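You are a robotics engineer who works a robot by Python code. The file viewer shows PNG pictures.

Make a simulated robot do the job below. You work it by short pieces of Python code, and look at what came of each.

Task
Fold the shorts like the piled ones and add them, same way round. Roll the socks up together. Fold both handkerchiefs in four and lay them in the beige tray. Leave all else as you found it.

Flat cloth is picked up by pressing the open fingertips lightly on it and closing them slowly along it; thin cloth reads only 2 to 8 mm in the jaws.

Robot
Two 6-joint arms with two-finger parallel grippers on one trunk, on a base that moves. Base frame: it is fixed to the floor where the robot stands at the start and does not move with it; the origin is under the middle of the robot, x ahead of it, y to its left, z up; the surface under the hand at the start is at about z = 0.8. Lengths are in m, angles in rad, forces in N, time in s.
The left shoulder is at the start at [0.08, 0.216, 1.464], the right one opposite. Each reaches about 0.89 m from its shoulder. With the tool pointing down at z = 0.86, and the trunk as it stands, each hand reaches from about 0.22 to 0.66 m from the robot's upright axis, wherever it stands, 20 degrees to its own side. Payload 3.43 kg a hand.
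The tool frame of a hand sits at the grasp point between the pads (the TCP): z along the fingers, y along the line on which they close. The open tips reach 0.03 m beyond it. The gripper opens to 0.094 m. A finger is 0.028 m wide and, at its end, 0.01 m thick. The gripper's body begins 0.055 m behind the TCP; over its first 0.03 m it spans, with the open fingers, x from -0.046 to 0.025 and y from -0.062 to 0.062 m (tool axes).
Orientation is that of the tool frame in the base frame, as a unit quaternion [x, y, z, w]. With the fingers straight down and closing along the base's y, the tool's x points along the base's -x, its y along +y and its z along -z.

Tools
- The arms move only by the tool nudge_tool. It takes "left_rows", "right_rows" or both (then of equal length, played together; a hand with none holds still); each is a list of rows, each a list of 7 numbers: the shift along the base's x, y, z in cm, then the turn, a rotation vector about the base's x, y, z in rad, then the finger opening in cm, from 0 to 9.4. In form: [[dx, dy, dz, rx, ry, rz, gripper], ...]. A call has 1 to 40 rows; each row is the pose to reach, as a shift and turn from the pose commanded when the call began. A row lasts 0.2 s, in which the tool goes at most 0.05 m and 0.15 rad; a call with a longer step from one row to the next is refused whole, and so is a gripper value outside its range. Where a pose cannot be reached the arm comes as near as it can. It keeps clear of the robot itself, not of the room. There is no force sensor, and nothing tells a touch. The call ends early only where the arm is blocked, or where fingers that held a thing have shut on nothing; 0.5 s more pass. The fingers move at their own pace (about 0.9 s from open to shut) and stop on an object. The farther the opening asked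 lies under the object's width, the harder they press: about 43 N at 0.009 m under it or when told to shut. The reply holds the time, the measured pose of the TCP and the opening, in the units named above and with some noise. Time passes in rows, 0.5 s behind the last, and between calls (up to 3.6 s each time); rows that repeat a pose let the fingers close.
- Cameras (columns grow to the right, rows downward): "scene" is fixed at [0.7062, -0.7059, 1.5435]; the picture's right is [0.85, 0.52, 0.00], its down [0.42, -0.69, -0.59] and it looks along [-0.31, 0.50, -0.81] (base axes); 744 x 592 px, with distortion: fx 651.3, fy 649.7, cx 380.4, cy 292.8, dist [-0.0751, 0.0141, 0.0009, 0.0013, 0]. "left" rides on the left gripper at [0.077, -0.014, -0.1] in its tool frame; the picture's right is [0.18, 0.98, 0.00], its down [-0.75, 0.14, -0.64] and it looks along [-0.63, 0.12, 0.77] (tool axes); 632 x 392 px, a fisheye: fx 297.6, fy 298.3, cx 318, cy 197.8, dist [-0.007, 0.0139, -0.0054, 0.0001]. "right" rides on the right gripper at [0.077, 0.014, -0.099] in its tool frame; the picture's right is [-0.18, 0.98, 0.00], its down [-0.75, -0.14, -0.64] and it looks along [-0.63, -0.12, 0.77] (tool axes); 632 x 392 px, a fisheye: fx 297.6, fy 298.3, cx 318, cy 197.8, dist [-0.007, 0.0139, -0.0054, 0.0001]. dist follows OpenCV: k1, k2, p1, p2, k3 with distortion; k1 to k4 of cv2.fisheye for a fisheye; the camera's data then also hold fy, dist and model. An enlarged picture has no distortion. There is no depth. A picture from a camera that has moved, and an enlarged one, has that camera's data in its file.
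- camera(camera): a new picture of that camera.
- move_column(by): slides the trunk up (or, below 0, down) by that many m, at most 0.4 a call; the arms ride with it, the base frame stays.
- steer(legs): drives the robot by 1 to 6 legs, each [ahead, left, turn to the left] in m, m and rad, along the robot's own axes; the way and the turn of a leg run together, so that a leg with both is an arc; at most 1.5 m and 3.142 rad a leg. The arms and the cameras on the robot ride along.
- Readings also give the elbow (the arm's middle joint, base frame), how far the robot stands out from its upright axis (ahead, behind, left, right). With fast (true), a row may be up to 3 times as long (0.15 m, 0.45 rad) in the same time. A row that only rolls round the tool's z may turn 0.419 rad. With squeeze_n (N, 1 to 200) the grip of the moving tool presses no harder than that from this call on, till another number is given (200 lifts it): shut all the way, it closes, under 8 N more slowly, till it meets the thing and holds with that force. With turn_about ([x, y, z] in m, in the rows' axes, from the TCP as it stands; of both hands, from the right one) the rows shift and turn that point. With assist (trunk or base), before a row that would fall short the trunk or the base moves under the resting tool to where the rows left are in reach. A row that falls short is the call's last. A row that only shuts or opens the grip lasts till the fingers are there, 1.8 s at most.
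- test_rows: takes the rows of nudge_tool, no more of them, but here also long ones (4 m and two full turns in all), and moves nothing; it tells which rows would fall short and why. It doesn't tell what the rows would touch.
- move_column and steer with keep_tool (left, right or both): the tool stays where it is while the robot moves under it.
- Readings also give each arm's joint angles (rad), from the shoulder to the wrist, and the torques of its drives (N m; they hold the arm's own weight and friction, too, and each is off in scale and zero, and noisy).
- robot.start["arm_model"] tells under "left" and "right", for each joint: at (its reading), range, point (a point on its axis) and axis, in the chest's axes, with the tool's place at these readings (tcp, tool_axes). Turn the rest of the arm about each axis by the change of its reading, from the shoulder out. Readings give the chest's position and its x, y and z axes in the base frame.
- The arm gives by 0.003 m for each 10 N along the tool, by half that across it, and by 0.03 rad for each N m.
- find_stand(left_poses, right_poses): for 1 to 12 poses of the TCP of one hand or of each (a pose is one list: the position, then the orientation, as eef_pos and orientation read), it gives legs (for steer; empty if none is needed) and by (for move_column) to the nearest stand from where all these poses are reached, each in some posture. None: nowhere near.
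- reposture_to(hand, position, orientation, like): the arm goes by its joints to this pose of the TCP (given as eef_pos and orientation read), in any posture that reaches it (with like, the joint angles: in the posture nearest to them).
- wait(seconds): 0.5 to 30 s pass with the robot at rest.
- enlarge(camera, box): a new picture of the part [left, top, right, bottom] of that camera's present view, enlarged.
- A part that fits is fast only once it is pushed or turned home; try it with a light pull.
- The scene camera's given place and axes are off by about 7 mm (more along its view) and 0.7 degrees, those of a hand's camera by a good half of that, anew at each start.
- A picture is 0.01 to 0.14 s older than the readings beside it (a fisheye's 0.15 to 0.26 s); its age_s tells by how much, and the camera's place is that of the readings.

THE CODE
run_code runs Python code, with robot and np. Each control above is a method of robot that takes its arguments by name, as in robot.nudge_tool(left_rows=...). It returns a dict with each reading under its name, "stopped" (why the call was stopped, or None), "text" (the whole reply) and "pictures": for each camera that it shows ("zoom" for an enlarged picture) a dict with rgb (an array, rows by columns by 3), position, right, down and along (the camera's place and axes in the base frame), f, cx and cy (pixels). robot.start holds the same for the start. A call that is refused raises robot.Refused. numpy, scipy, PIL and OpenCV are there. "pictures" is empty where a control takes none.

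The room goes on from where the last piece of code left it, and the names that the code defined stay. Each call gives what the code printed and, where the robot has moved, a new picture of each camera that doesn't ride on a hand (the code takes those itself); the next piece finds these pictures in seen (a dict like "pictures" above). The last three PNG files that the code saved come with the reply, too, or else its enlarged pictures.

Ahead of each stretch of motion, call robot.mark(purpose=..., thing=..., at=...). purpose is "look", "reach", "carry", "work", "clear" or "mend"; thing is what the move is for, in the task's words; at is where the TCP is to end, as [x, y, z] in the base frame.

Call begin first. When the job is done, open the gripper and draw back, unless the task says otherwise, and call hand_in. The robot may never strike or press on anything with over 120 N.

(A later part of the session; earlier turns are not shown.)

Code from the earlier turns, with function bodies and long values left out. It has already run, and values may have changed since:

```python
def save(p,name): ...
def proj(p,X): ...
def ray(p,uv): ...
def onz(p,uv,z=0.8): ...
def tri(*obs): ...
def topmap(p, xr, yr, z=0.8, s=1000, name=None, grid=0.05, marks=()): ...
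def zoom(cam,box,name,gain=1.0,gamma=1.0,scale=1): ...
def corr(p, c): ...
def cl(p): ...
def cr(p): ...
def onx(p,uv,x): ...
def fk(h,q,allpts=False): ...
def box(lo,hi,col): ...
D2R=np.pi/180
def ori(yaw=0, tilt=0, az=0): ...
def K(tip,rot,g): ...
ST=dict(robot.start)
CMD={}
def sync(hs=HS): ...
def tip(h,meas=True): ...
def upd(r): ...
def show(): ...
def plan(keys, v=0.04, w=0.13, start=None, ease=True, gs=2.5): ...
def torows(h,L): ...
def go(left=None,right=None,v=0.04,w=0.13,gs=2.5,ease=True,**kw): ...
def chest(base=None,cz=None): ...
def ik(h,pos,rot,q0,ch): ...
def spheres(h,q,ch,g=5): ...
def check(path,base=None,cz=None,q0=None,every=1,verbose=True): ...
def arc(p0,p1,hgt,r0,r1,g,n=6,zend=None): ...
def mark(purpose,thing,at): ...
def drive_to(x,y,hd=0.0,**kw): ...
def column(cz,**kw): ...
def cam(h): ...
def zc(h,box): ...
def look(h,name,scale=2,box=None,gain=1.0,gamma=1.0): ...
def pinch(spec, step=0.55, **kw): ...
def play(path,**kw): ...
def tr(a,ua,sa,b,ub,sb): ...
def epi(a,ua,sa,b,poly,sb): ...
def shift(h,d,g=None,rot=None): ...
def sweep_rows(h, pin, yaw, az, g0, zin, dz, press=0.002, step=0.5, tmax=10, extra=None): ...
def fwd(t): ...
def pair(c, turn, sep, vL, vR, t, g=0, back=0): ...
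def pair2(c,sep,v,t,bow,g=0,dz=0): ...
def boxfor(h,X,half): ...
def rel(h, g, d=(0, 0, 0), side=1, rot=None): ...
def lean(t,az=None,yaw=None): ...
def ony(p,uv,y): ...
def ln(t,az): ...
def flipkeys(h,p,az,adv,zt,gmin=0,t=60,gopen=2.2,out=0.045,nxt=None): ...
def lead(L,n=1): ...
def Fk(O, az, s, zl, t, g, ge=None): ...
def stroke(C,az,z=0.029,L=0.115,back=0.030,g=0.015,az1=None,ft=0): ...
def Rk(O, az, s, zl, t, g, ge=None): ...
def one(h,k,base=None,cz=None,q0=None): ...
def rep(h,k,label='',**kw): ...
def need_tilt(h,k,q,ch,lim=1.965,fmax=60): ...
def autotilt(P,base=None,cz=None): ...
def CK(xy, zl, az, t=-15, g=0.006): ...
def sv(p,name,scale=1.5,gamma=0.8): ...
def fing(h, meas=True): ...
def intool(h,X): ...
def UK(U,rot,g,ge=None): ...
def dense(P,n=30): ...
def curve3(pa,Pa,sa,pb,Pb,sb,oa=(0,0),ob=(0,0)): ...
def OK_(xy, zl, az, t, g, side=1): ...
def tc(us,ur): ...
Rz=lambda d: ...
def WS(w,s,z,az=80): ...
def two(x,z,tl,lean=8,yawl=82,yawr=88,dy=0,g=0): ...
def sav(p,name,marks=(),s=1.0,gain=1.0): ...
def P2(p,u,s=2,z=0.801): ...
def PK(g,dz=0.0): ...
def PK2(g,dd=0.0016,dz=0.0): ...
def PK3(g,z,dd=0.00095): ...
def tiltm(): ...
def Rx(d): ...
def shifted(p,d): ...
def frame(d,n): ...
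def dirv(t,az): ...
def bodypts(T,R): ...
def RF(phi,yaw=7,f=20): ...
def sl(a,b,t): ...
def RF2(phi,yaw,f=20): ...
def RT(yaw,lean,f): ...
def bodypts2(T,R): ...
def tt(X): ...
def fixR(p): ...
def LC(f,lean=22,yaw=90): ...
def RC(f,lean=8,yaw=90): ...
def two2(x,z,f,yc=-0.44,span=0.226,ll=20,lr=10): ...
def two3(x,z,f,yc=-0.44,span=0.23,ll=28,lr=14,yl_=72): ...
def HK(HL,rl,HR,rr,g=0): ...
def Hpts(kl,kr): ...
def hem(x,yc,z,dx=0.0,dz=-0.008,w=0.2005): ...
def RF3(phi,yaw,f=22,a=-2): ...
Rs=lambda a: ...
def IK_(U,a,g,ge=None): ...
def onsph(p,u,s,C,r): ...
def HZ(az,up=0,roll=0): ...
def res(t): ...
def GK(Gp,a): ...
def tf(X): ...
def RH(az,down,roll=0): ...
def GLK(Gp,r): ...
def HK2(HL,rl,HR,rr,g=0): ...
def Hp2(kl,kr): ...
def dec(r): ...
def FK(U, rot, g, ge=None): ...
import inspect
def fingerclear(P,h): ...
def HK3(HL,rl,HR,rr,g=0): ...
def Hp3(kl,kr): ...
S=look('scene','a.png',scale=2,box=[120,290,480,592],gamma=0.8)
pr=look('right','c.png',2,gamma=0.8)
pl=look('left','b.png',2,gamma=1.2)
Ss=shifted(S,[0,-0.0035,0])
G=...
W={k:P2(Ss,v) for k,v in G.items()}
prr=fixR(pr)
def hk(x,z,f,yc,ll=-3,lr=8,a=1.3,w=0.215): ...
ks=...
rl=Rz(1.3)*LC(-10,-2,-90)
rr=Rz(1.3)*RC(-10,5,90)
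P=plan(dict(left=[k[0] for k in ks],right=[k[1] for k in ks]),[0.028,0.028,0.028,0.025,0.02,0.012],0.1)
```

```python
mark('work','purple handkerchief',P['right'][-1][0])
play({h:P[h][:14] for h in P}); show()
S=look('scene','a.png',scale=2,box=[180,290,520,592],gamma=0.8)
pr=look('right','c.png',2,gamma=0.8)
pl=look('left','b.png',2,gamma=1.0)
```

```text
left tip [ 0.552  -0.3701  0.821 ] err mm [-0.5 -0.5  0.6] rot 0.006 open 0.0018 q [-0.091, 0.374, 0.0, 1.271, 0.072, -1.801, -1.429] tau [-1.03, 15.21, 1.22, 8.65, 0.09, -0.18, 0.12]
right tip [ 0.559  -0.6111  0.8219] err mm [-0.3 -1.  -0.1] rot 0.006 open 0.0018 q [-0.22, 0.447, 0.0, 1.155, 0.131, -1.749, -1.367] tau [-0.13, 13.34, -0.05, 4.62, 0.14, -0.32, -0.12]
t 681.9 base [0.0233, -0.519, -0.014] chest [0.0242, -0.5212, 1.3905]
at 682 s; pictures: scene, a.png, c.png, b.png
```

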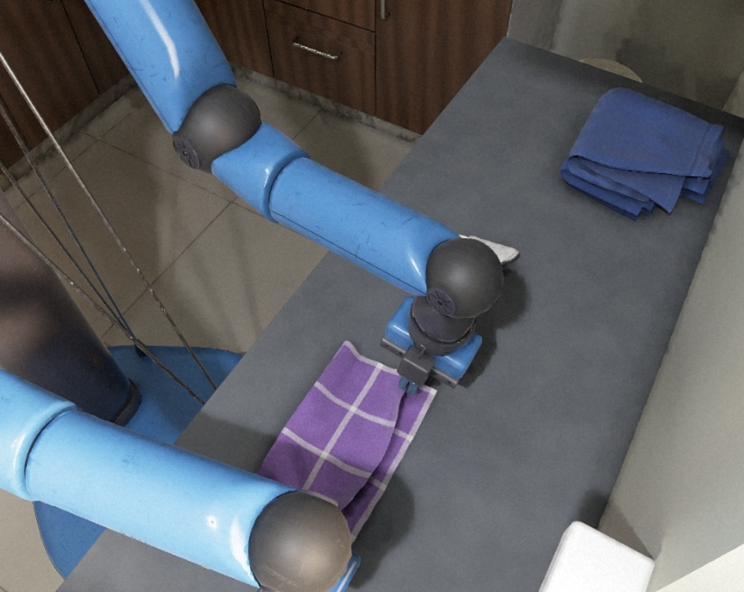

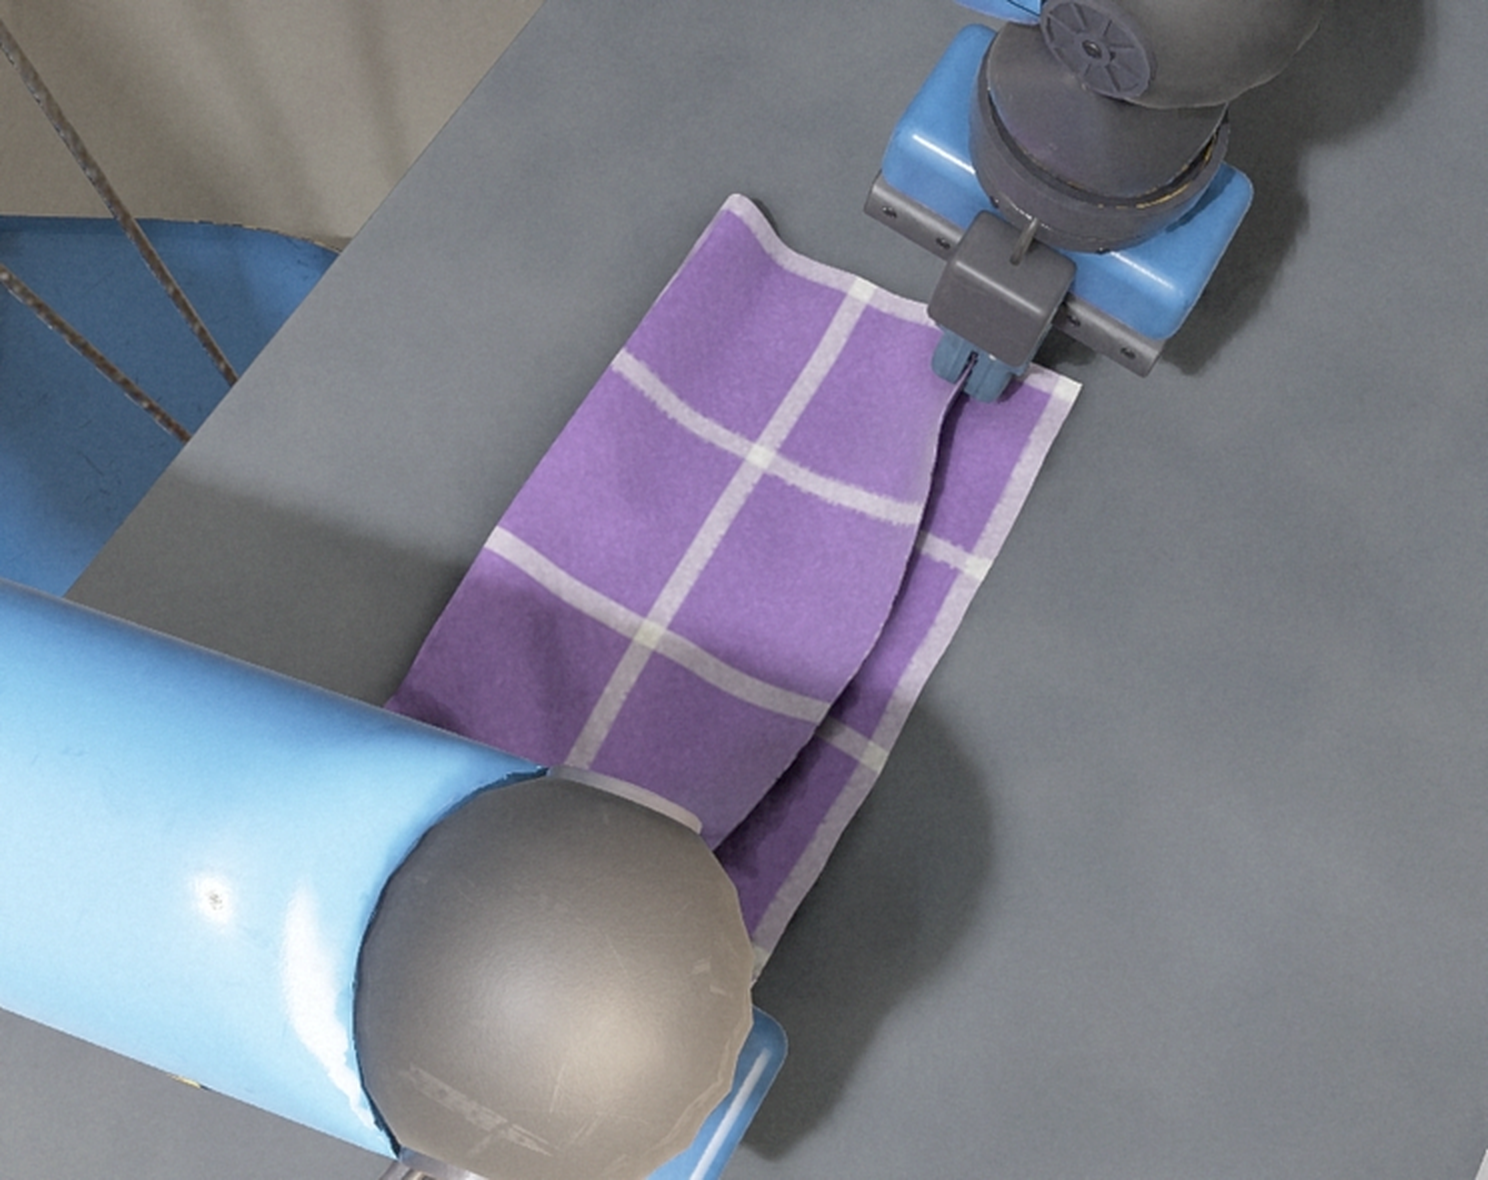

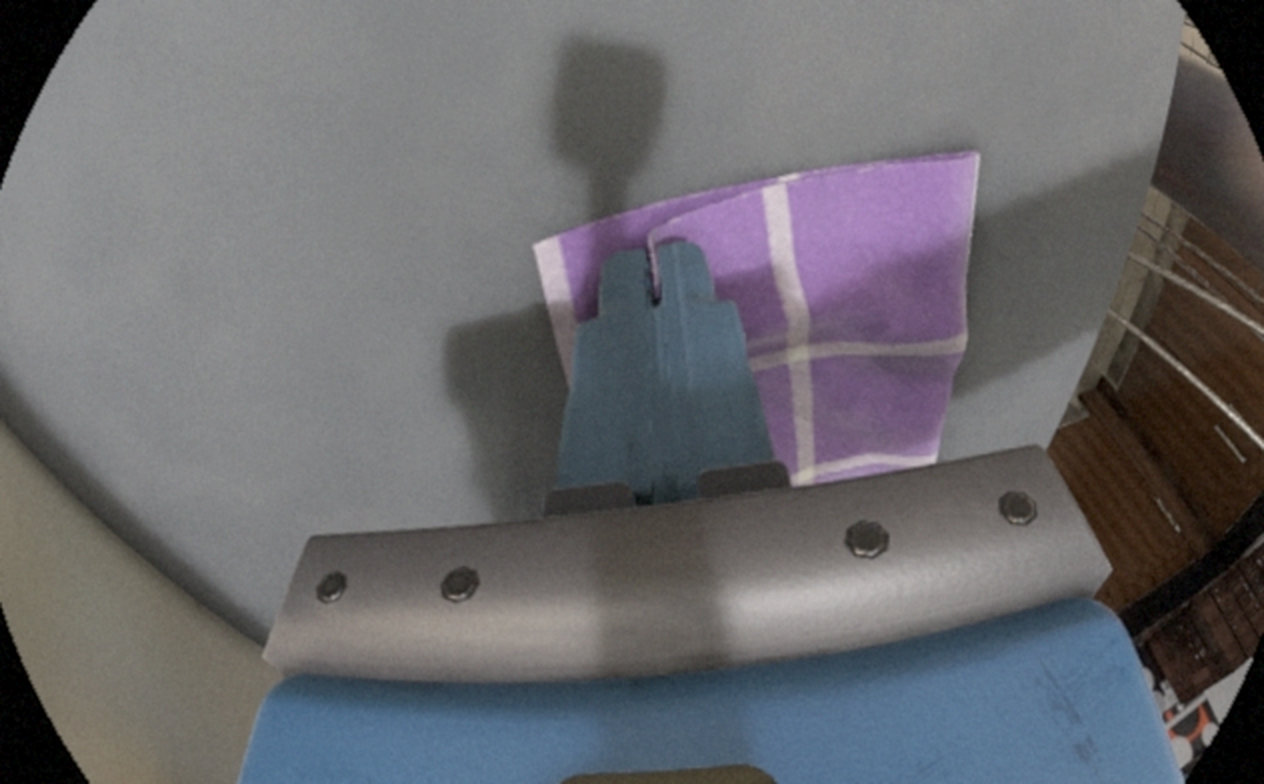

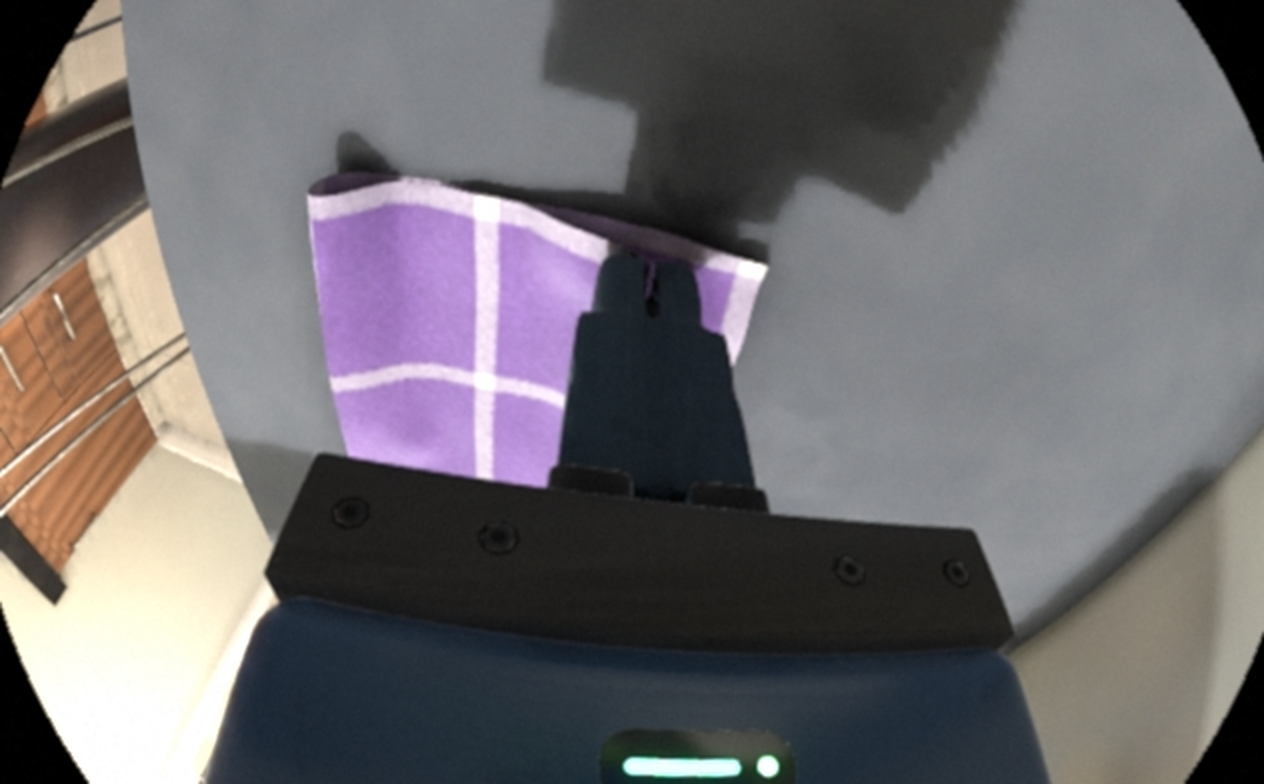

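```python
kl=K([0.5615,-0.3688,0.809],rl,0); kr=K([0.5685,-0.6108,0.8095],rr,0)
play(plan(dict(left=[kl],right=[kr]),0.008,0.1))
pr=look('right','c.png',2,box=[240,60,440,220],gamma=0.7)
pl=look('left','b.png',2,box=[220,60,420,220],gamma=0.8)
show()
```

```text
left tip [ 0.5622 -0.3697  0.8086] err mm [ 0.7 -0.9 -0.4] rot 0.002 open 0.0018 q [-0.094, 0.417, 0.0, 1.162, 0.058, -1.749, -1.431] tau [-0.68, 15.93, 0.87, 8.22, 0.03, -0.19, 0.1]
right tip [ 0.5689 -0.6117  0.8095] err mm [ 0.4 -0.9 -0. ] rot 0.002 open 0.0018 q [-0.22, 0.489, 0.0, 1.049, 0.119, -1.689, -1.374] tau [-0.01, 13.86, -0.3, 4.73, 0.08, -0.28, -0.14]
t 682.9 base [0.0233, -0.519, -0.014] chest [0.0246, -0.5214, 1.3905]
at 683 s; pictures: scene, c.png, b.png
```

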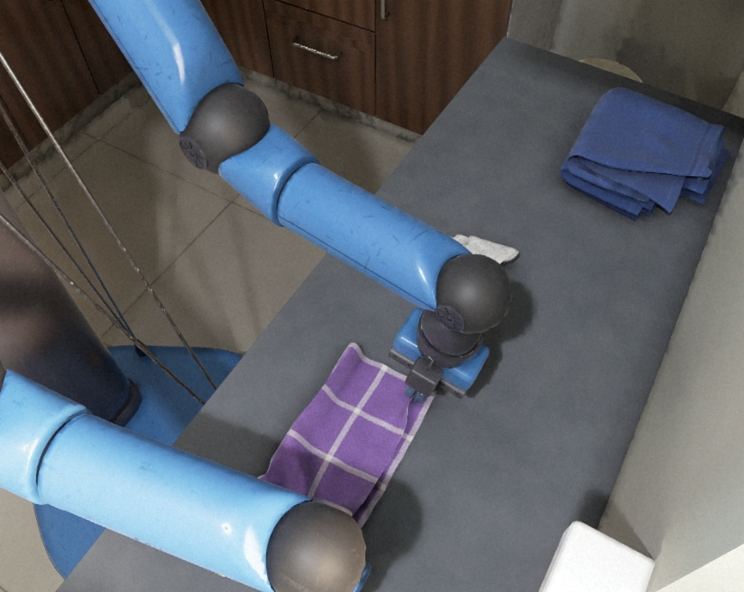

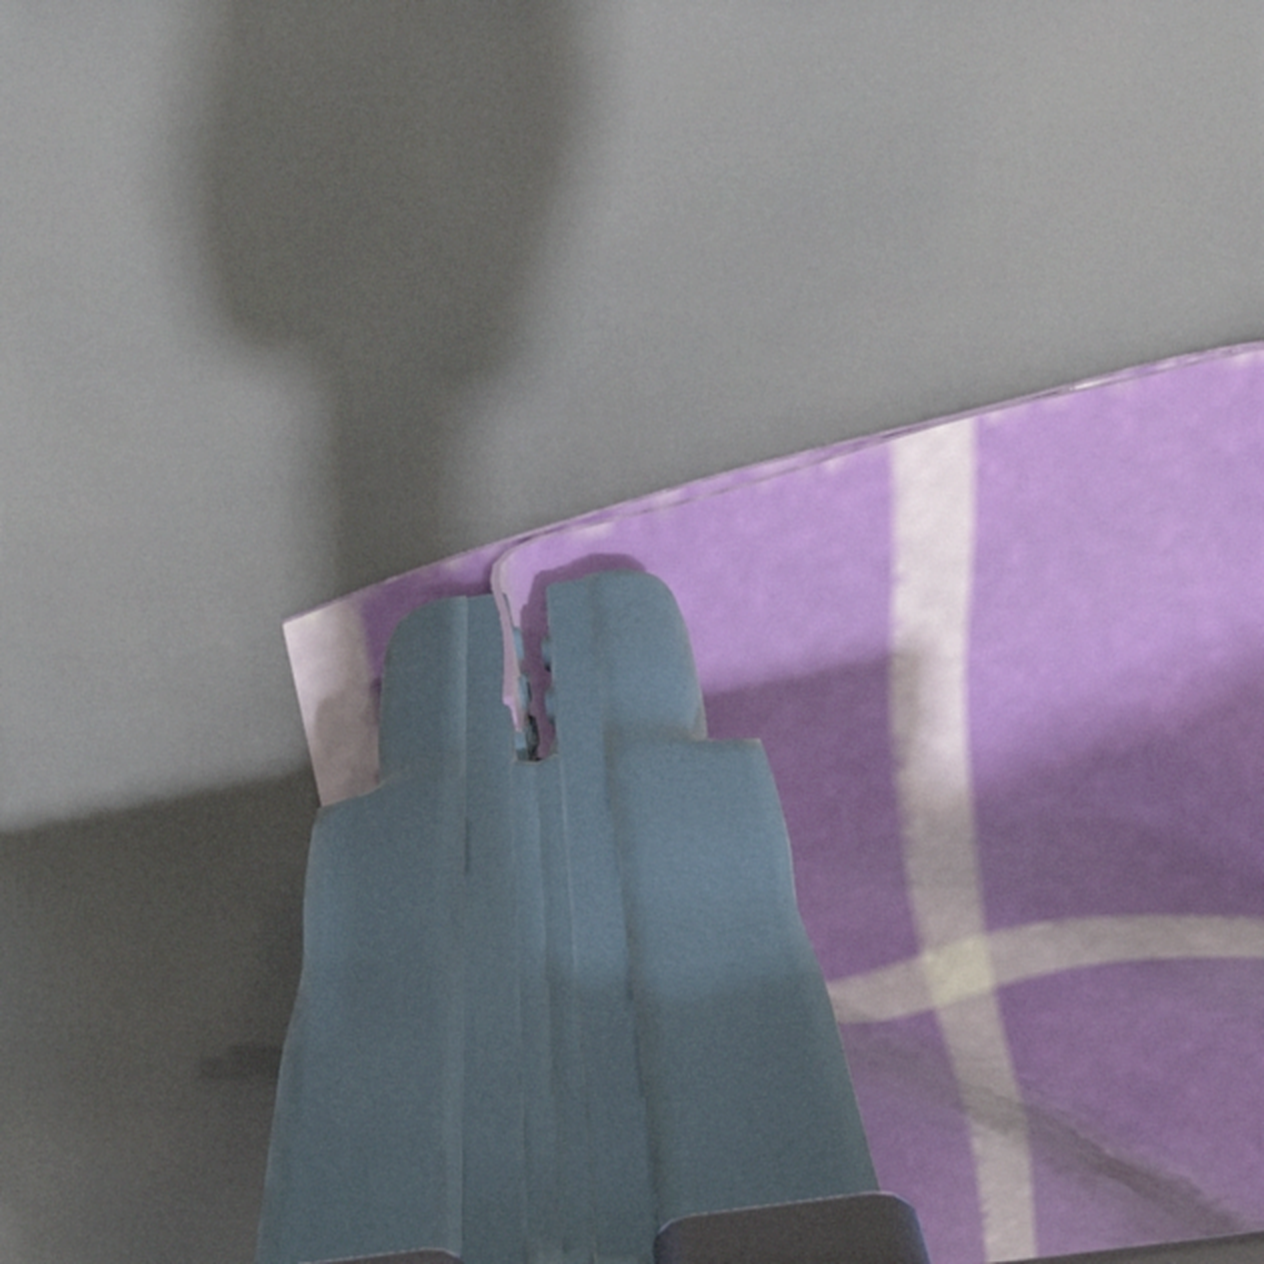

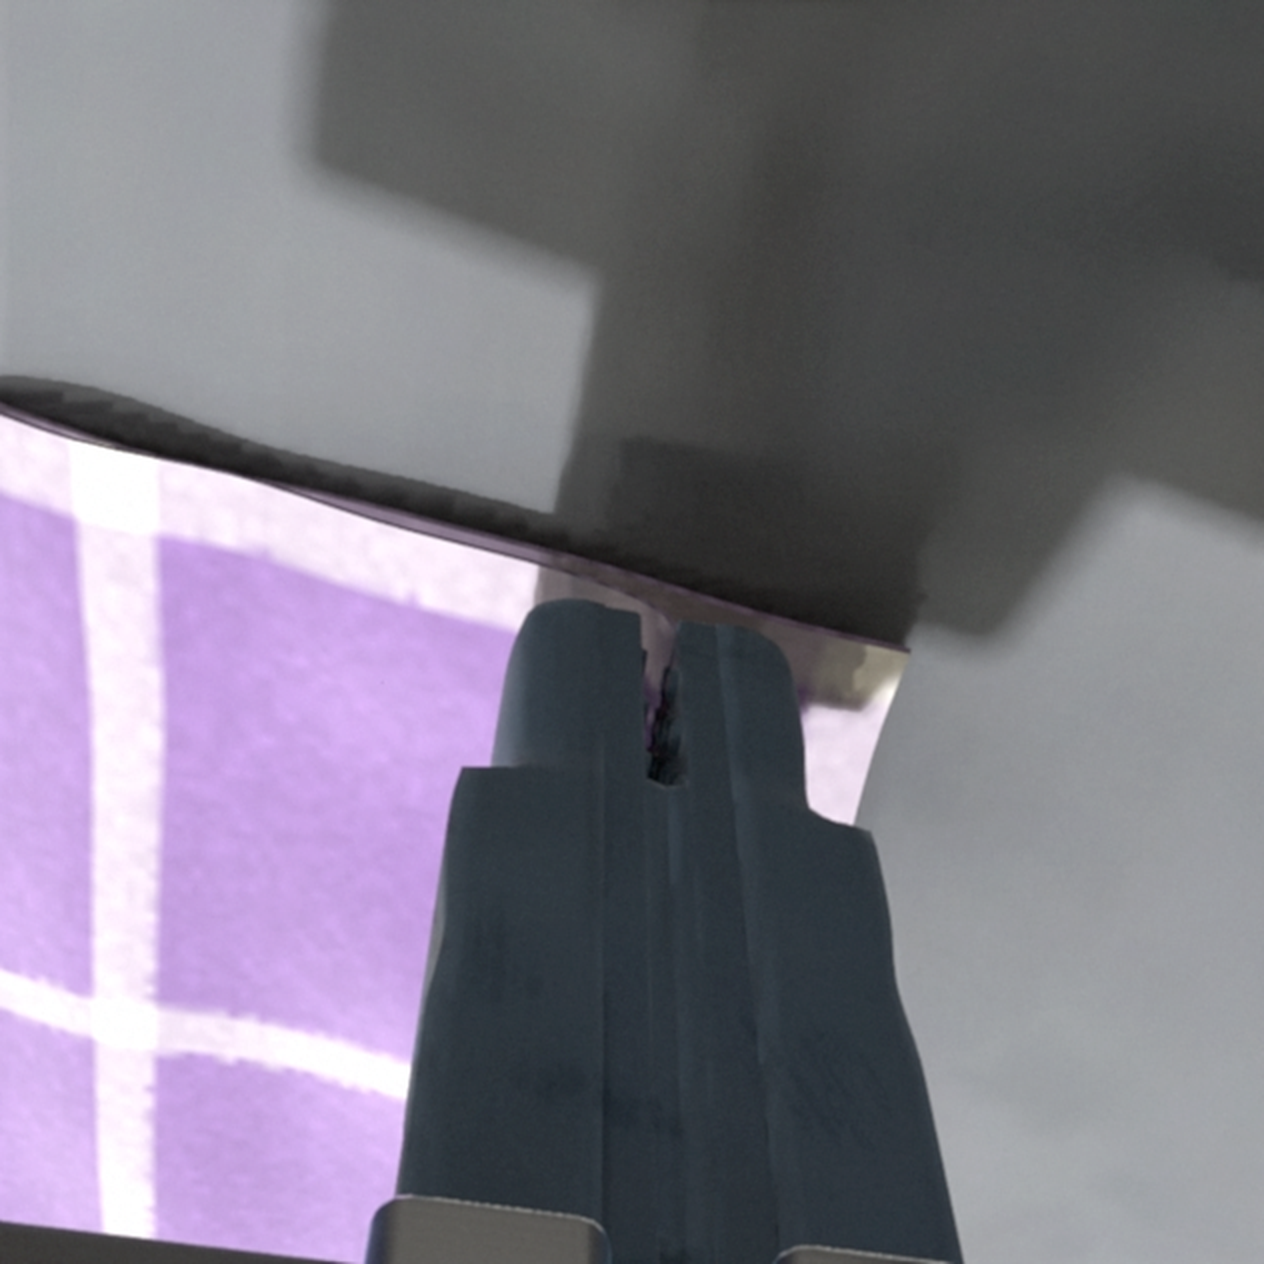

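```python
tl=tip('left',False); trr=tip('right',False)
yl=rl.apply([0,1,0]); yr=-rr.apply([0,1,0])
def rel(t,r,y,g,ge,up): return K(t+y*ge/200+np.array([0,0,up]),r,g)
seq=((0.9,0.3,0.0003),(1.7,1.0,0.0006),(2.4,1.8,0.001),(2.5,2.3,0.003),(2.5,2.4,0.012),(2.5,2.4,0.030))
L=[rel(tl,rl,yl,*s) for s in seq]; Rr=[rel(trr,rr,yr,*s) for s in seq]
L+= [K([0.568,-0.362,0.866],Rz(1.3)*LC(-5,-3,-90),2.6),K([0.556,-0.352,0.884],Rz(1.3)*LC(0,-5,-90),2.8)]
Rr+=[K([0.574,-0.606,0.866],Rz(1.3)*RC(-5,5,90),2.6),K([0.560,-0.596,0.884],Rz(1.3)*RC(0,5,90),2.8)]
mark('clear','purple handkerchief',Rr[-1][0])
play(dict(left=L,right=Rr)); show()
S=look('scene','a.png',scale=2,box=[180,290,520,592],gamma=0.8)
pr=look('right','c.png',2,gamma=0.8)
pl=look('left','b.png',2,gamma=1.0)
```

```text
left tip [ 0.5562 -0.3526  0.8842] err mm [ 0.2 -0.6  0.2] rot 0.005 open 0.0278 q [-0.04, 0.283, 0.0, 1.609, 0.096, -1.887, -1.468] tau [-0.86, 14.06, 1.05, 8.04, 0.15, -0.02, 0.12]
right tip [ 0.5599 -0.5972  0.8838] err mm [-0.1 -1.2 -0.2] rot 0.005 open 0.0278 q [-0.269, 0.354, 0.0, 1.504, 0.089, -1.841, -1.312] tau [0.25, 12.9, -0.08, 4.64, 0.1, 0.06, -0.18]
t 685.4 base [0.0234, -0.5191, -0.014] chest [0.0243, -0.5214, 1.3905]
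at 685 s; pictures: scene, a.png, c.png, b.png
```

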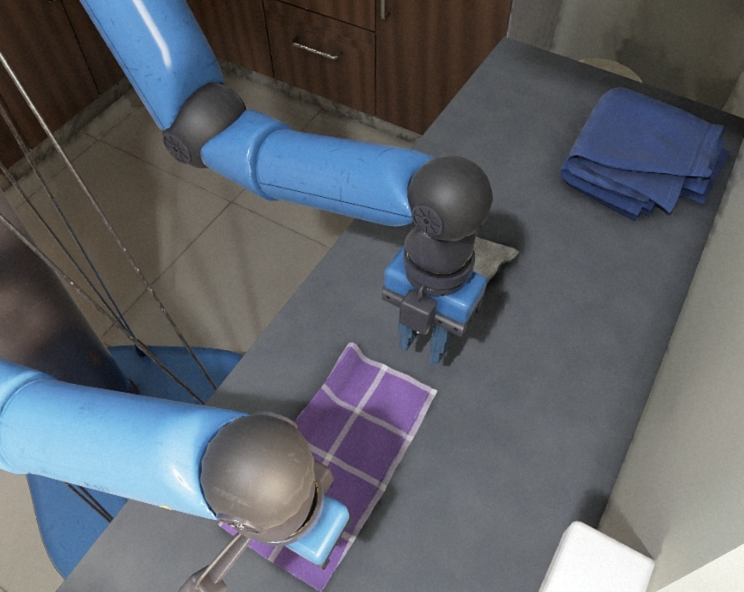

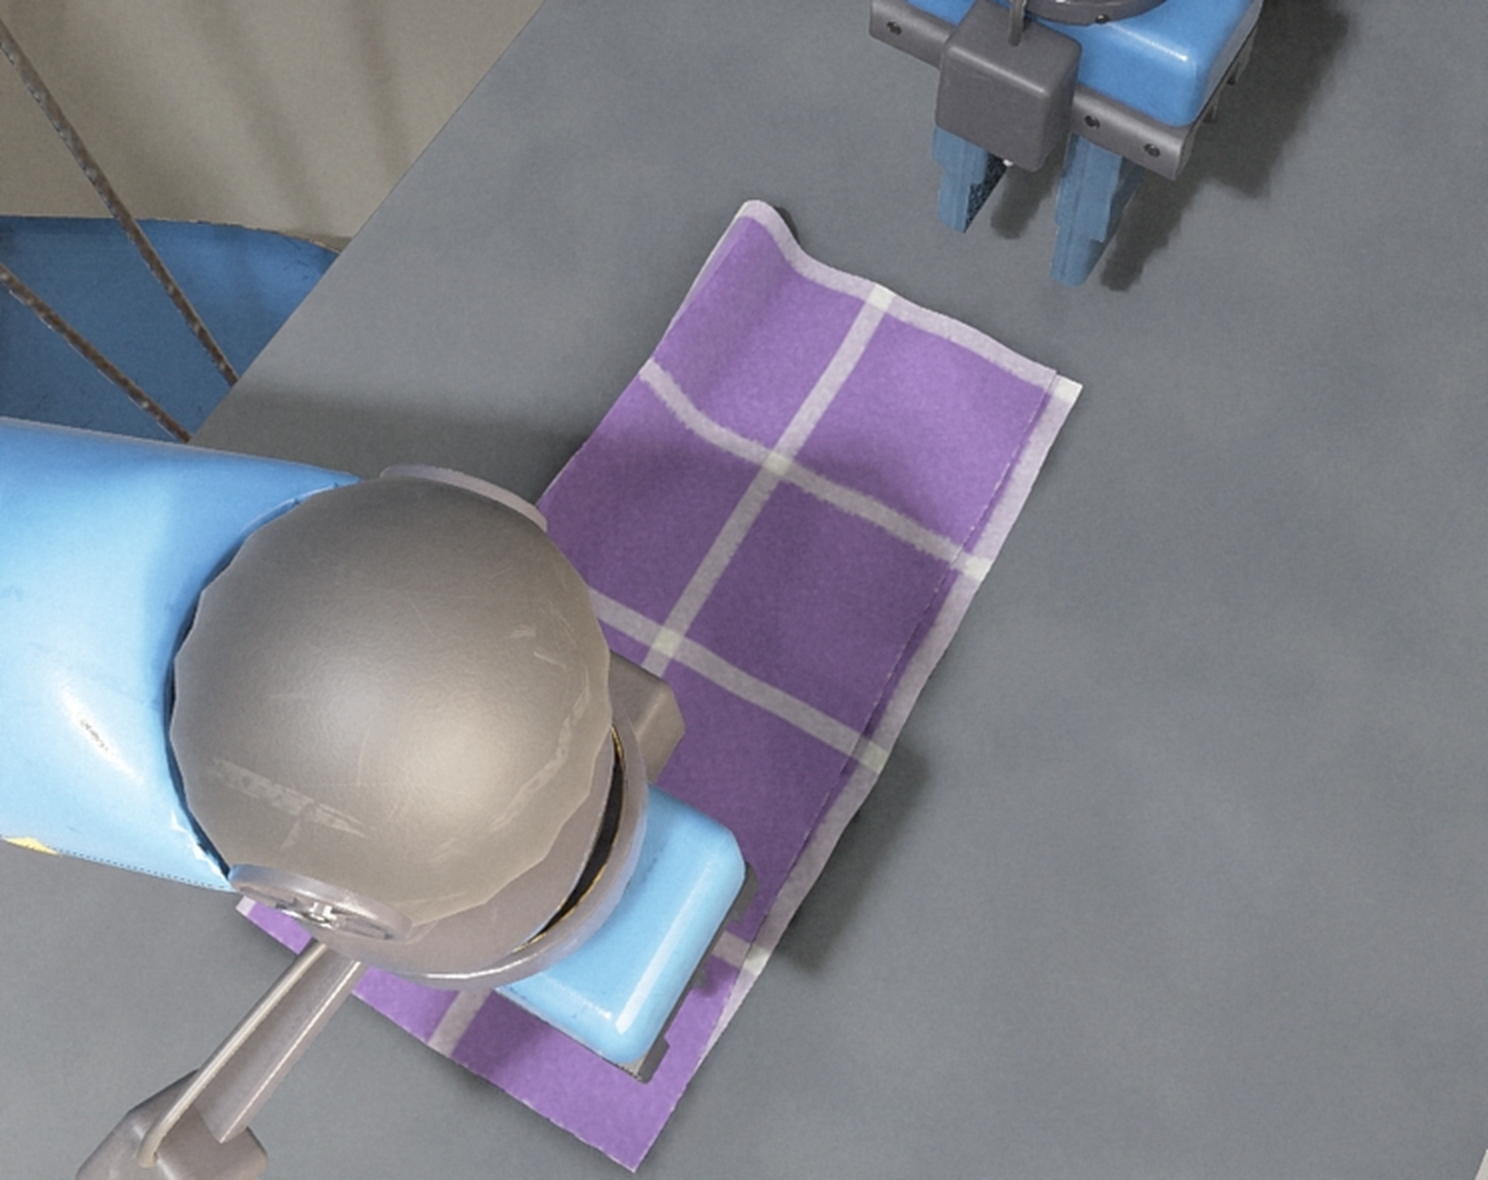

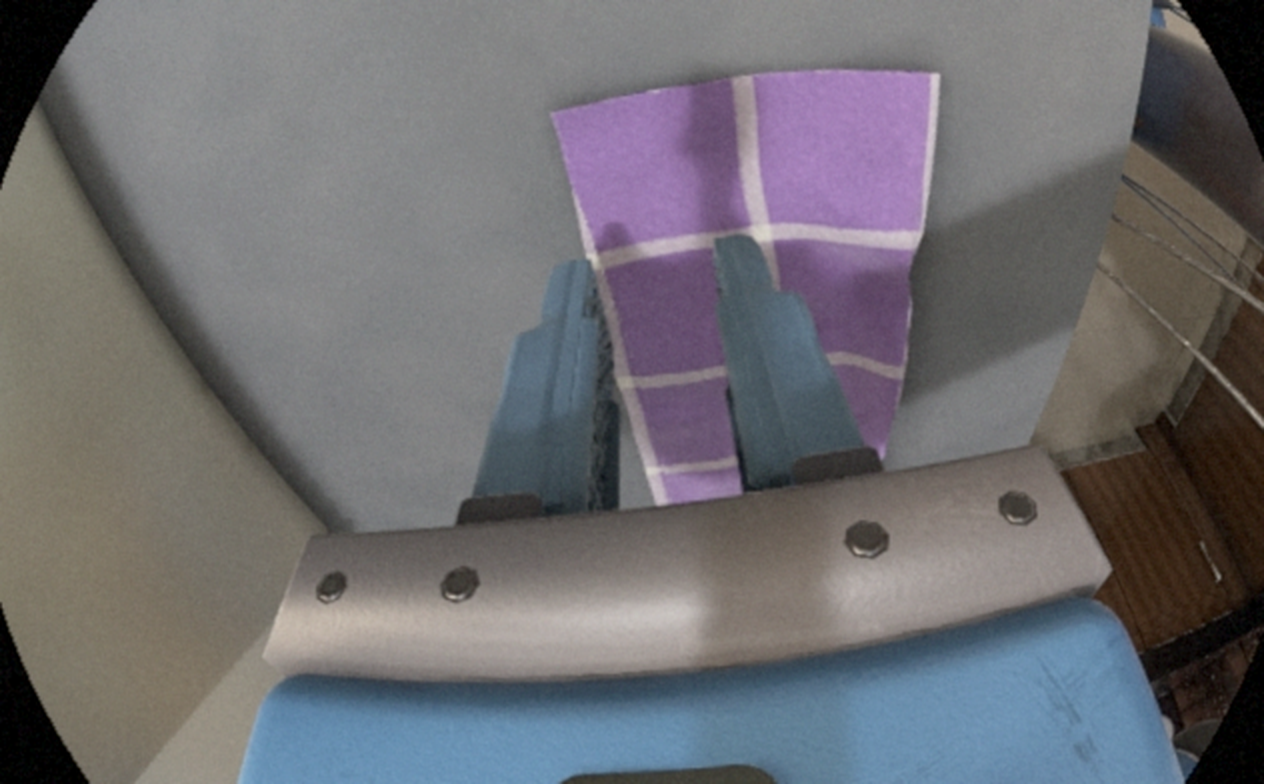

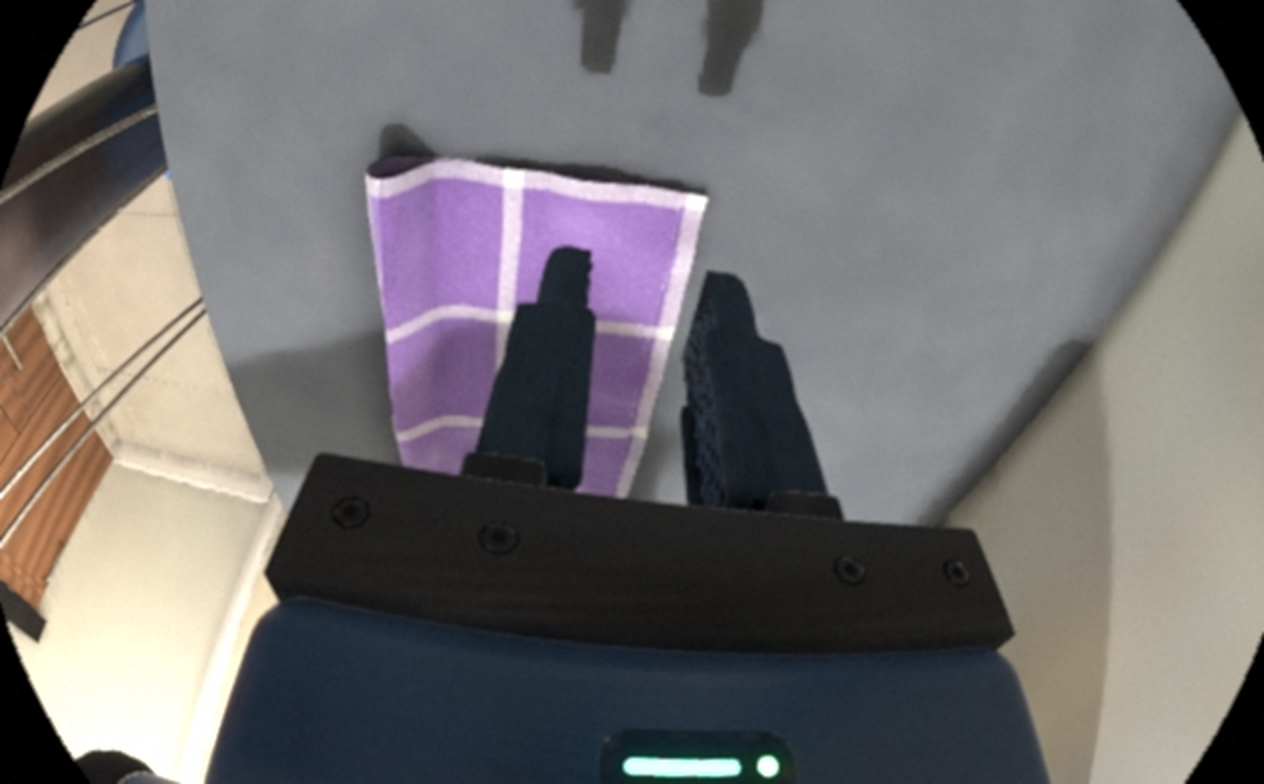

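```python
Ss=shifted(S,[0,-0.0035,0]); prr=fixR(pr)
print('loop top',tr(Ss,(752,201),2,pl,(372,178),2))
print('left cam: loop edge',P2(pl,(367,172),z=0.807),P2(pl,(387,335),z=0.807),P2(pl,(399,438),z=0.807),'O',P2(pl,(707,197)),'stripe',P2(pl,(514,170),z=0.803),'B',P2(pl,(690,194),z=0.803))
print('scene: O',P2(Ss,(1082,386)),'B',P2(Ss,(1057,370),z=0.803),'stripe',P2(Ss,(885,287),z=0.803),'A',P2(Ss,(636,1171),z=0.803),'fold r',P2(Ss,(237,908),z=0.804),'stripe r',P2(Ss,(440,1050),z=0.803))
print('right cam: A',P2(prr,(551,113),z=0.803),'fold',P2(prr,(940,73),z=0.804),P2(prr,(923,240),z=0.805),P2(prr,(903,375),z=0.805),'stripe',P2(prr,(742,76),z=0.803))
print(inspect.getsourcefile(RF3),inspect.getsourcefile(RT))
import linecache
ks_=[k for k in linecache.cache if k.startswith('<')]
print(len(ks_),ks_[-3:])
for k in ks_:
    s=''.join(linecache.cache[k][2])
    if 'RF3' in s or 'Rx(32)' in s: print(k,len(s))
```

```text
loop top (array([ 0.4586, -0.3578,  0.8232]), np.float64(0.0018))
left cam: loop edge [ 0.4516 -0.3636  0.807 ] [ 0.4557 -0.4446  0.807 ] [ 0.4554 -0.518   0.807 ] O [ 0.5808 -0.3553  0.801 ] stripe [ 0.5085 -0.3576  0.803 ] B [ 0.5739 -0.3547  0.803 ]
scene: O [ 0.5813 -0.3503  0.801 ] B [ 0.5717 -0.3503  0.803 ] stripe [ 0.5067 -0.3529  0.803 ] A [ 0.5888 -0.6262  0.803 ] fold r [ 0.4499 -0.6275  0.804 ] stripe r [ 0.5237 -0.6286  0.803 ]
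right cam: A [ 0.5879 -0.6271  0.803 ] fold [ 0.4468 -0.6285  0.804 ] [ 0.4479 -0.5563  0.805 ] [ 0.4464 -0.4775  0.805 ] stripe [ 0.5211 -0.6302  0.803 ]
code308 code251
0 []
at 685 s; pictures: none, as the robot has not moved
```

```python
ks_=[k for k in linecache.cache if k.startswith('code')]
print(len(ks_),ks_[-3:])
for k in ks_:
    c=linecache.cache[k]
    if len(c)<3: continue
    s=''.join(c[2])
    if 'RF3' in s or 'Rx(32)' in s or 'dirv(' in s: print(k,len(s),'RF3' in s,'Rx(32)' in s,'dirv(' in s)
```

```text
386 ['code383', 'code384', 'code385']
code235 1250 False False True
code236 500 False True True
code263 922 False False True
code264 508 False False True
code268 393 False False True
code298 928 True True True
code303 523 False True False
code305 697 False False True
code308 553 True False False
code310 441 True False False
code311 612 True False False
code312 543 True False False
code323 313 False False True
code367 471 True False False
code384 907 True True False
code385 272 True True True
at 685 s; pictures: none, as the robot has not moved
```

```python
Rp=ori(90,2,0); Tp=np.array([0.4585,-0.378,0.8003])
Rl=Rx(32)*fwd(28)*ori(90); Tl=Tp+[0.011,-0.036,0.087]
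nn=Rz(5).apply([0.806,0.017,0.583]); Rg=frame(dirv(49,289),nn); Tg=np.array([0.511,-0.4024,0.836])
park=K([0.40,-0.78,0.925],ori(20,10,0),3.2)
seq=[('pinch',K([0.53,-0.275,0.92],Rg,3.6),K(Tp,Rp,3)),('lift',K([0.535,-0.315,0.893],Rg,3.6),K(Tl,Rl,0)),('grasp',K(Tg,Rg,3.6),K(Tl,Rl,0)),
 ('apex',K([0.525,-0.492,0.897],RF3(0,14,a=1),0),park),('a2',K([0.528,-0.54,0.884],RF3(24,28,a=1),0),park),('a3',K([0.53,-0.576,0.848],RF3(33,26,a=1),0),park),('land',K([0.53,-0.597,0.815],RF3(34,12,a=1),0),park),('out',K([0.515,-0.62,0.85],RF3(34,12,a=1),2),park)]
for base,cz in (((0.023,-0.519,-0.014),1.39),((0.023,-0.519,-0.014),1.35),((0.023,-0.55,-0.014),1.39)):
    print(base,cz); q=check(dict(left=[s[1] for s in seq],right=[s[2] for s in seq]),base=base,cz=cz)
```

```text
(0.023, -0.519, -0.014) 1.39
 0 | l [ 0.51  0.17  1.62  0.88 -1.84  1.02] e0.000 wall0.249 sill0.34 tab0.145 | r [-0.81  0.43  1.13 -0.02 -1.54 -0.77] e0.000 wall0.293 sill0.30 tab0.077 | gap 0.063
 1 | l [ 0.41  0.13  1.59  0.87 -1.72  1.03] e0.000 wall0.244 sill0.32 tab0.118 | r [-0.70 -0.05  1.86  0.07 -1.08 -0.75] e0.000 wall0.334 sill0.29 tab0.118 | gap 0.098
 2 | l [ 0.21 -0.00  1.57  0.85 -1.47  1.04] e0.000 wall0.268 sill0.30 tab0.061 | r [-0.70 -0.05  1.86  0.07 -1.08 -0.75] e0.000 wall0.334 sill0.29 tab0.118 | gap 0.041
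 3 | l [-0.50  0.10  1.85 -0.19 -1.61  0.74] e0.000 wall0.281 sill0.23 tab0.164 | r [ 0.15 -0.18  2.29  0.03 -1.93 -0.50] e0.000 wall0.385 sill0.33 tab0.199 | gap 0.168
 4 | l [-0.76  0.32  1.45 -0.57 -1.74  1.09] e0.000 wall0.276 sill0.23 tab0.134 | r [ 0.15 -0.18  2.29  0.03 -1.93 -0.50] e0.000 wall0.385 sill0.33 tab0.199 | gap 0.072
 5 | l [-0.84  0.49  1.02 -0.66 -1.67  1.20] e0.000 wall0.275 sill0.24 tab0.084 | r [ 0.15 -0.18  2.29  0.03 -1.93 -0.50] e0.000 wall0.385 sill0.33 tab0.199 | gap 0.016
 6 | l [-0.87  0.62  0.68 -0.66 -1.54  1.10] e0.000 wall0.276 sill0.25 tab0.051 | r [ 0.15 -0.18  2.29  0.03 -1.93 -0.50] e0.000 wall0.385 sill0.33 tab0.199 | gap 0.002
 7 | l [-0.92  0.60  0.82 -0.65 -1.66  1.06] e0.000 wall0.289 sill0.25 tab0.086 | r [ 0.15 -0.18  2.29  0.03 -1.93 -0.50] e0.000 wall0.385 sill0.33 tab0.199 | gap -0.029
(0.023, -0.519, -0.014) 1.35
 0 | l [ 0.51  0.19  1.73  0.91 -1.91  1.12] e0.000 wall0.249 sill0.34 tab0.145 | r [-0.81  0.42  1.27 -0.02 -1.67 -0.78] e0.000 wall0.293 sill0.30 tab0.077 | gap 0.063
 1 | l [ 0.41  0.14  1.70  0.88 -1.80  1.12] e0.000 wall0.244 sill0.32 tab0.118 | r [-0.70 -0.03  1.96  0.07 -1.21 -0.74] e0.000 wall0.334 sill0.29 tab0.118 | gap 0.098
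 2 | l [ 0.21 -0.01  1.70  0.85 -1.55  1.14] e0.000 wall0.268 sill0.30 tab0.061 | r [-0.70 -0.03  1.96  0.07 -1.21 -0.74] e0.000 wall0.334 sill0.29 tab0.118 | gap 0.041
 3 | l [-0.50  0.13  1.94 -0.19 -1.73  0.72] e0.000 wall0.281 sill0.23 tab0.164 | r [ 0.15 -0.16  2.38  0.03 -2.01 -0.50] e0.010 wall0.389 sill0.33 tab0.193 | gap 0.166
 4 | l [-0.76  0.34  1.55 -0.58 -1.84  1.02] e0.000 wall0.276 sill0.23 tab0.134 | r [ 0.15 -0.16  2.38  0.03 -2.01 -0.50] e0.010 wall0.389 sill0.33 tab0.193 | gap 0.076
 5 | l [-0.84  0.47  1.17 -0.67 -1.78  1.12] e0.000 wall0.275 sill0.24 tab0.084 | r [ 0.15 -0.16  2.38  0.03 -2.01 -0.50] e0.010 wall0.389 sill0.33 tab0.193 | gap 0.018
 6 | l [-0.87  0.56  0.92 -0.67 -1.67  0.99] e0.000 wall0.276 sill0.25 tab0.051 | r [ 0.15 -0.16  2.38  0.03 -2.01 -0.50] e0.010 wall0.389 sill0.33 tab0.193 | gap 0.004
 7 | l [-0.92  0.57  1.01 -0.67 -1.78  0.97] e0.000 wall0.289 sill0.25 tab0.086 | r [ 0.15 -0.16  2.38  0.03 -2.01 -0.50] e0.010 wall0.389 sill0.33 tab0.193 | gap -0.029
(0.023, -0.55, -0.014) 1.39
 0 | l [ 0.57  0.21  1.57  0.88 -1.88  0.97] e0.000 wall0.249 sill0.34 tab0.145 | r [-0.85  0.51  1.00 -0.03 -1.49 -0.73] e0.000 wall0.293 sill0.30 tab0.077 | gap 0.063
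 1 | l [ 0.48  0.17  1.55  0.87 -1.77  0.97] e0.000 wall0.244 sill0.32 tab0.118 | r [-0.77  0.00  1.80  0.02 -1.07 -0.68] e0.000 wall0.334 sill0.29 tab0.118 | gap 0.098
 2 | l [ 0.30  0.02  1.55  0.85 -1.53  0.98] e0.000 wall0.268 sill0.30 tab0.061 | r [-0.77  0.00  1.80  0.02 -1.07 -0.68] e0.000 wall0.334 sill0.29 tab0.118 | gap 0.041
 3 | l [-0.43  0.06  1.89 -0.17 -1.61  0.67] e0.000 wall0.281 sill0.23 tab0.164 | r [ 0.04 -0.19  2.29  0.01 -1.93 -0.40] e0.000 wall0.385 sill0.33 tab0.199 | gap 0.168
 4 | l [-0.71  0.26  1.53 -0.57 -1.73  1.03] e0.000 wall0.276 sill0.23 tab0.134 | r [ 0.04 -0.19  2.29  0.01 -1.93 -0.40] e0.000 wall0.385 sill0.33 tab0.199 | gap 0.072
 5 | l [-0.80  0.41  1.15 -0.67 -1.68  1.14] e0.000 wall0.275 sill0.24 tab0.084 | r [ 0.04 -0.19  2.29  0.01 -1.93 -0.40] e0.000 wall0.385 sill0.33 tab0.199 | gap 0.015
 6 | l [-0.84  0.50  0.88 -0.67 -1.58  1.02] e0.000 wall0.276 sill0.25 tab0.051 | r [ 0.04 -0.19  2.29  0.01 -1.93 -0.40] e0.000 wall0.385 sill0.33 tab0.199 | gap 0.002
 7 | l [-0.89  0.50  1.00 -0.67 -1.70  0.99] e0.000 wall0.289 sill0.25 tab0.086 | r [ 0.04 -0.19  2.29  0.01 -1.93 -0.40] e0.000 wall0.385 sill0.33 tab0.199 | gap -0.029
at 685 s; pictures: none, as the robot has not moved
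```

```python
r0=CMD['left'][1]
print((Rg*r0.inv()).magnitude(), np.round((Rg*r0.inv()).as_rotvec(),2))
kl=[K([0.558,-0.315,0.912],sl(r0,Rg,0.33),3.0),K([0.545,-0.285,0.922],sl(r0,Rg,0.67),3.4),K([0.532,-0.278,0.92],Rg,3.6)]
kr=[K([0.525,-0.525,0.882],sl(CMD['right'][1],Rp,0.4),3.0),K([0.478,-0.43,0.868],Rp,3.0),K([0.4585,-0.379,0.836],Rp,3.0)]
P=plan(dict(left=kl,right=kr),v=0.035,w=0.14); print(len(P['left'])); q=check(P,every=2)
print(robot.test_rows(left_rows=torows('left',P['left']),right_rows=torows('right',P['right']))['text'])
# clearance to the sock roll
def sockclear(P,h):
    ch=chest(None,None); q=np.array(ST[h+'_joint angles']); out=[]
    for p,r,g in P[h]:
        q,e=ik(h,p,r,q,ch); s=spheres(h,q,ch,g)
        d=np.linalg.norm(np.maximum(0,np.maximum(np.array([0.47,-0.20,0.8])-s[:,:3],s[:,:3]-np.array([0.59,-0.10,0.85]))),axis=1)-s[:,3]; out.append(round(float(d.min()),3))
    return out
print(sockclear(P,'left'))
```

```text
2.845861623086583 [-0.54  1.17  2.54]
22
 0 | l [-0.03  0.30  1.59  0.11 -1.91 -1.40] e0.000 wall0.189 sill0.23 tab0.163 | r [-0.28  0.35  1.51  0.08 -1.84 -1.30] e0.000 wall0.190 sill0.14 tab0.162 | gap 0.160
 2 | l [ 0.03  0.36  1.53  0.18 -1.98 -1.18] e0.000 wall0.182 sill0.24 tab0.167 | r [-0.33  0.34  1.52  0.07 -1.84 -1.25] e0.000 wall0.200 sill0.15 tab0.161 | gap 0.163
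 4 | l [ 0.09  0.39  1.47  0.27 -2.01 -0.96] e0.006 wall0.179 sill0.24 tab0.165 | r [-0.38  0.33  1.53  0.06 -1.84 -1.20] e0.000 wall0.211 sill0.16 tab0.161 | gap 0.158
 6 | l [ 0.15  0.42  1.41  0.37 -2.01 -0.73] e0.014 wall0.173 sill0.26 tab0.160 | r [-0.44  0.33  1.54  0.05 -1.83 -1.14] e0.000 wall0.222 sill0.17 tab0.160 | gap 0.151
 8 | l [ 0.21  0.43  1.37  0.46 -2.01 -0.50] e0.017 wall0.173 sill0.28 tab0.154 | r [-0.51  0.33  1.54  0.03 -1.83 -1.08] e0.000 wall0.235 sill0.18 tab0.158 | gap 0.145
10 | l [ 0.28  0.42  1.36  0.56 -2.01 -0.27] e0.017 wall0.183 sill0.29 tab0.150 | r [-0.59  0.33  1.52  0.01 -1.81 -1.00] e0.000 wall0.251 sill0.20 tab0.154 | gap 0.129
12 | l [ 0.34  0.40  1.38  0.65 -2.01 -0.03] e0.014 wall0.198 sill0.30 tab0.147 | r [-0.66  0.35  1.48 -0.01 -1.80 -0.93] e0.000 wall0.265 sill0.23 tab0.149 | gap 0.114
14 | l [ 0.39  0.37  1.41  0.73 -2.01  0.22] e0.007 wall0.213 sill0.31 tab0.147 | r [-0.71  0.36  1.44 -0.02 -1.77 -0.88] e0.000 wall0.275 sill0.25 tab0.144 | gap 0.101
16 | l [ 0.43  0.32  1.45  0.80 -1.99  0.46] e0.000 wall0.225 sill0.32 tab0.147 | r [-0.75  0.38  1.39 -0.02 -1.74 -0.84] e0.000 wall0.283 sill0.26 tab0.136 | gap 0.092
18 | l [ 0.47  0.26  1.52  0.85 -1.93  0.71] e0.000 wall0.233 sill0.33 tab0.145 | r [-0.78  0.39  1.34 -0.02 -1.71 -0.81] e0.000 wall0.289 sill0.27 tab0.127 | gap 0.085
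20 | l [ 0.49  0.19  1.60  0.88 -1.85  0.96] e0.000 wall0.243 sill0.33 tab0.145 | r [-0.80  0.41  1.28 -0.02 -1.66 -0.78] e0.000 wall0.293 sill0.29 tab0.116 | gap 0.073
21 | l [ 0.50  0.17  1.62  0.88 -1.83  1.03] e0.000 wall0.247 sill0.33 tab0.145 | r [-0.81  0.42  1.26 -0.02 -1.65 -0.78] e0.000 wall0.293 sill0.29 tab0.113 | gap 0.068
left hand would fall short: row 5, 6, 7, 8, 9, 10, 11, 12, 13, 14, 15, 16, 17, 18 (row 5: joint 5 at its end (1 is at the shoulder); short by 0.008 m and 0.122 rad; another posture of the arm reaches the last pose; with assist the robot looks for a place from which the rows are in reach)
[0.141, 0.135, 0.128, 0.122, 0.115, 0.109, 0.103, 0.098, 0.092, 0.087, 0.083, 0.08, 0.078, 0.077, 0.077, 0.078, 0.078, 0.079, 0.08, 0.081, 0.083, 0.084]
at 685 s; pictures: scene
```

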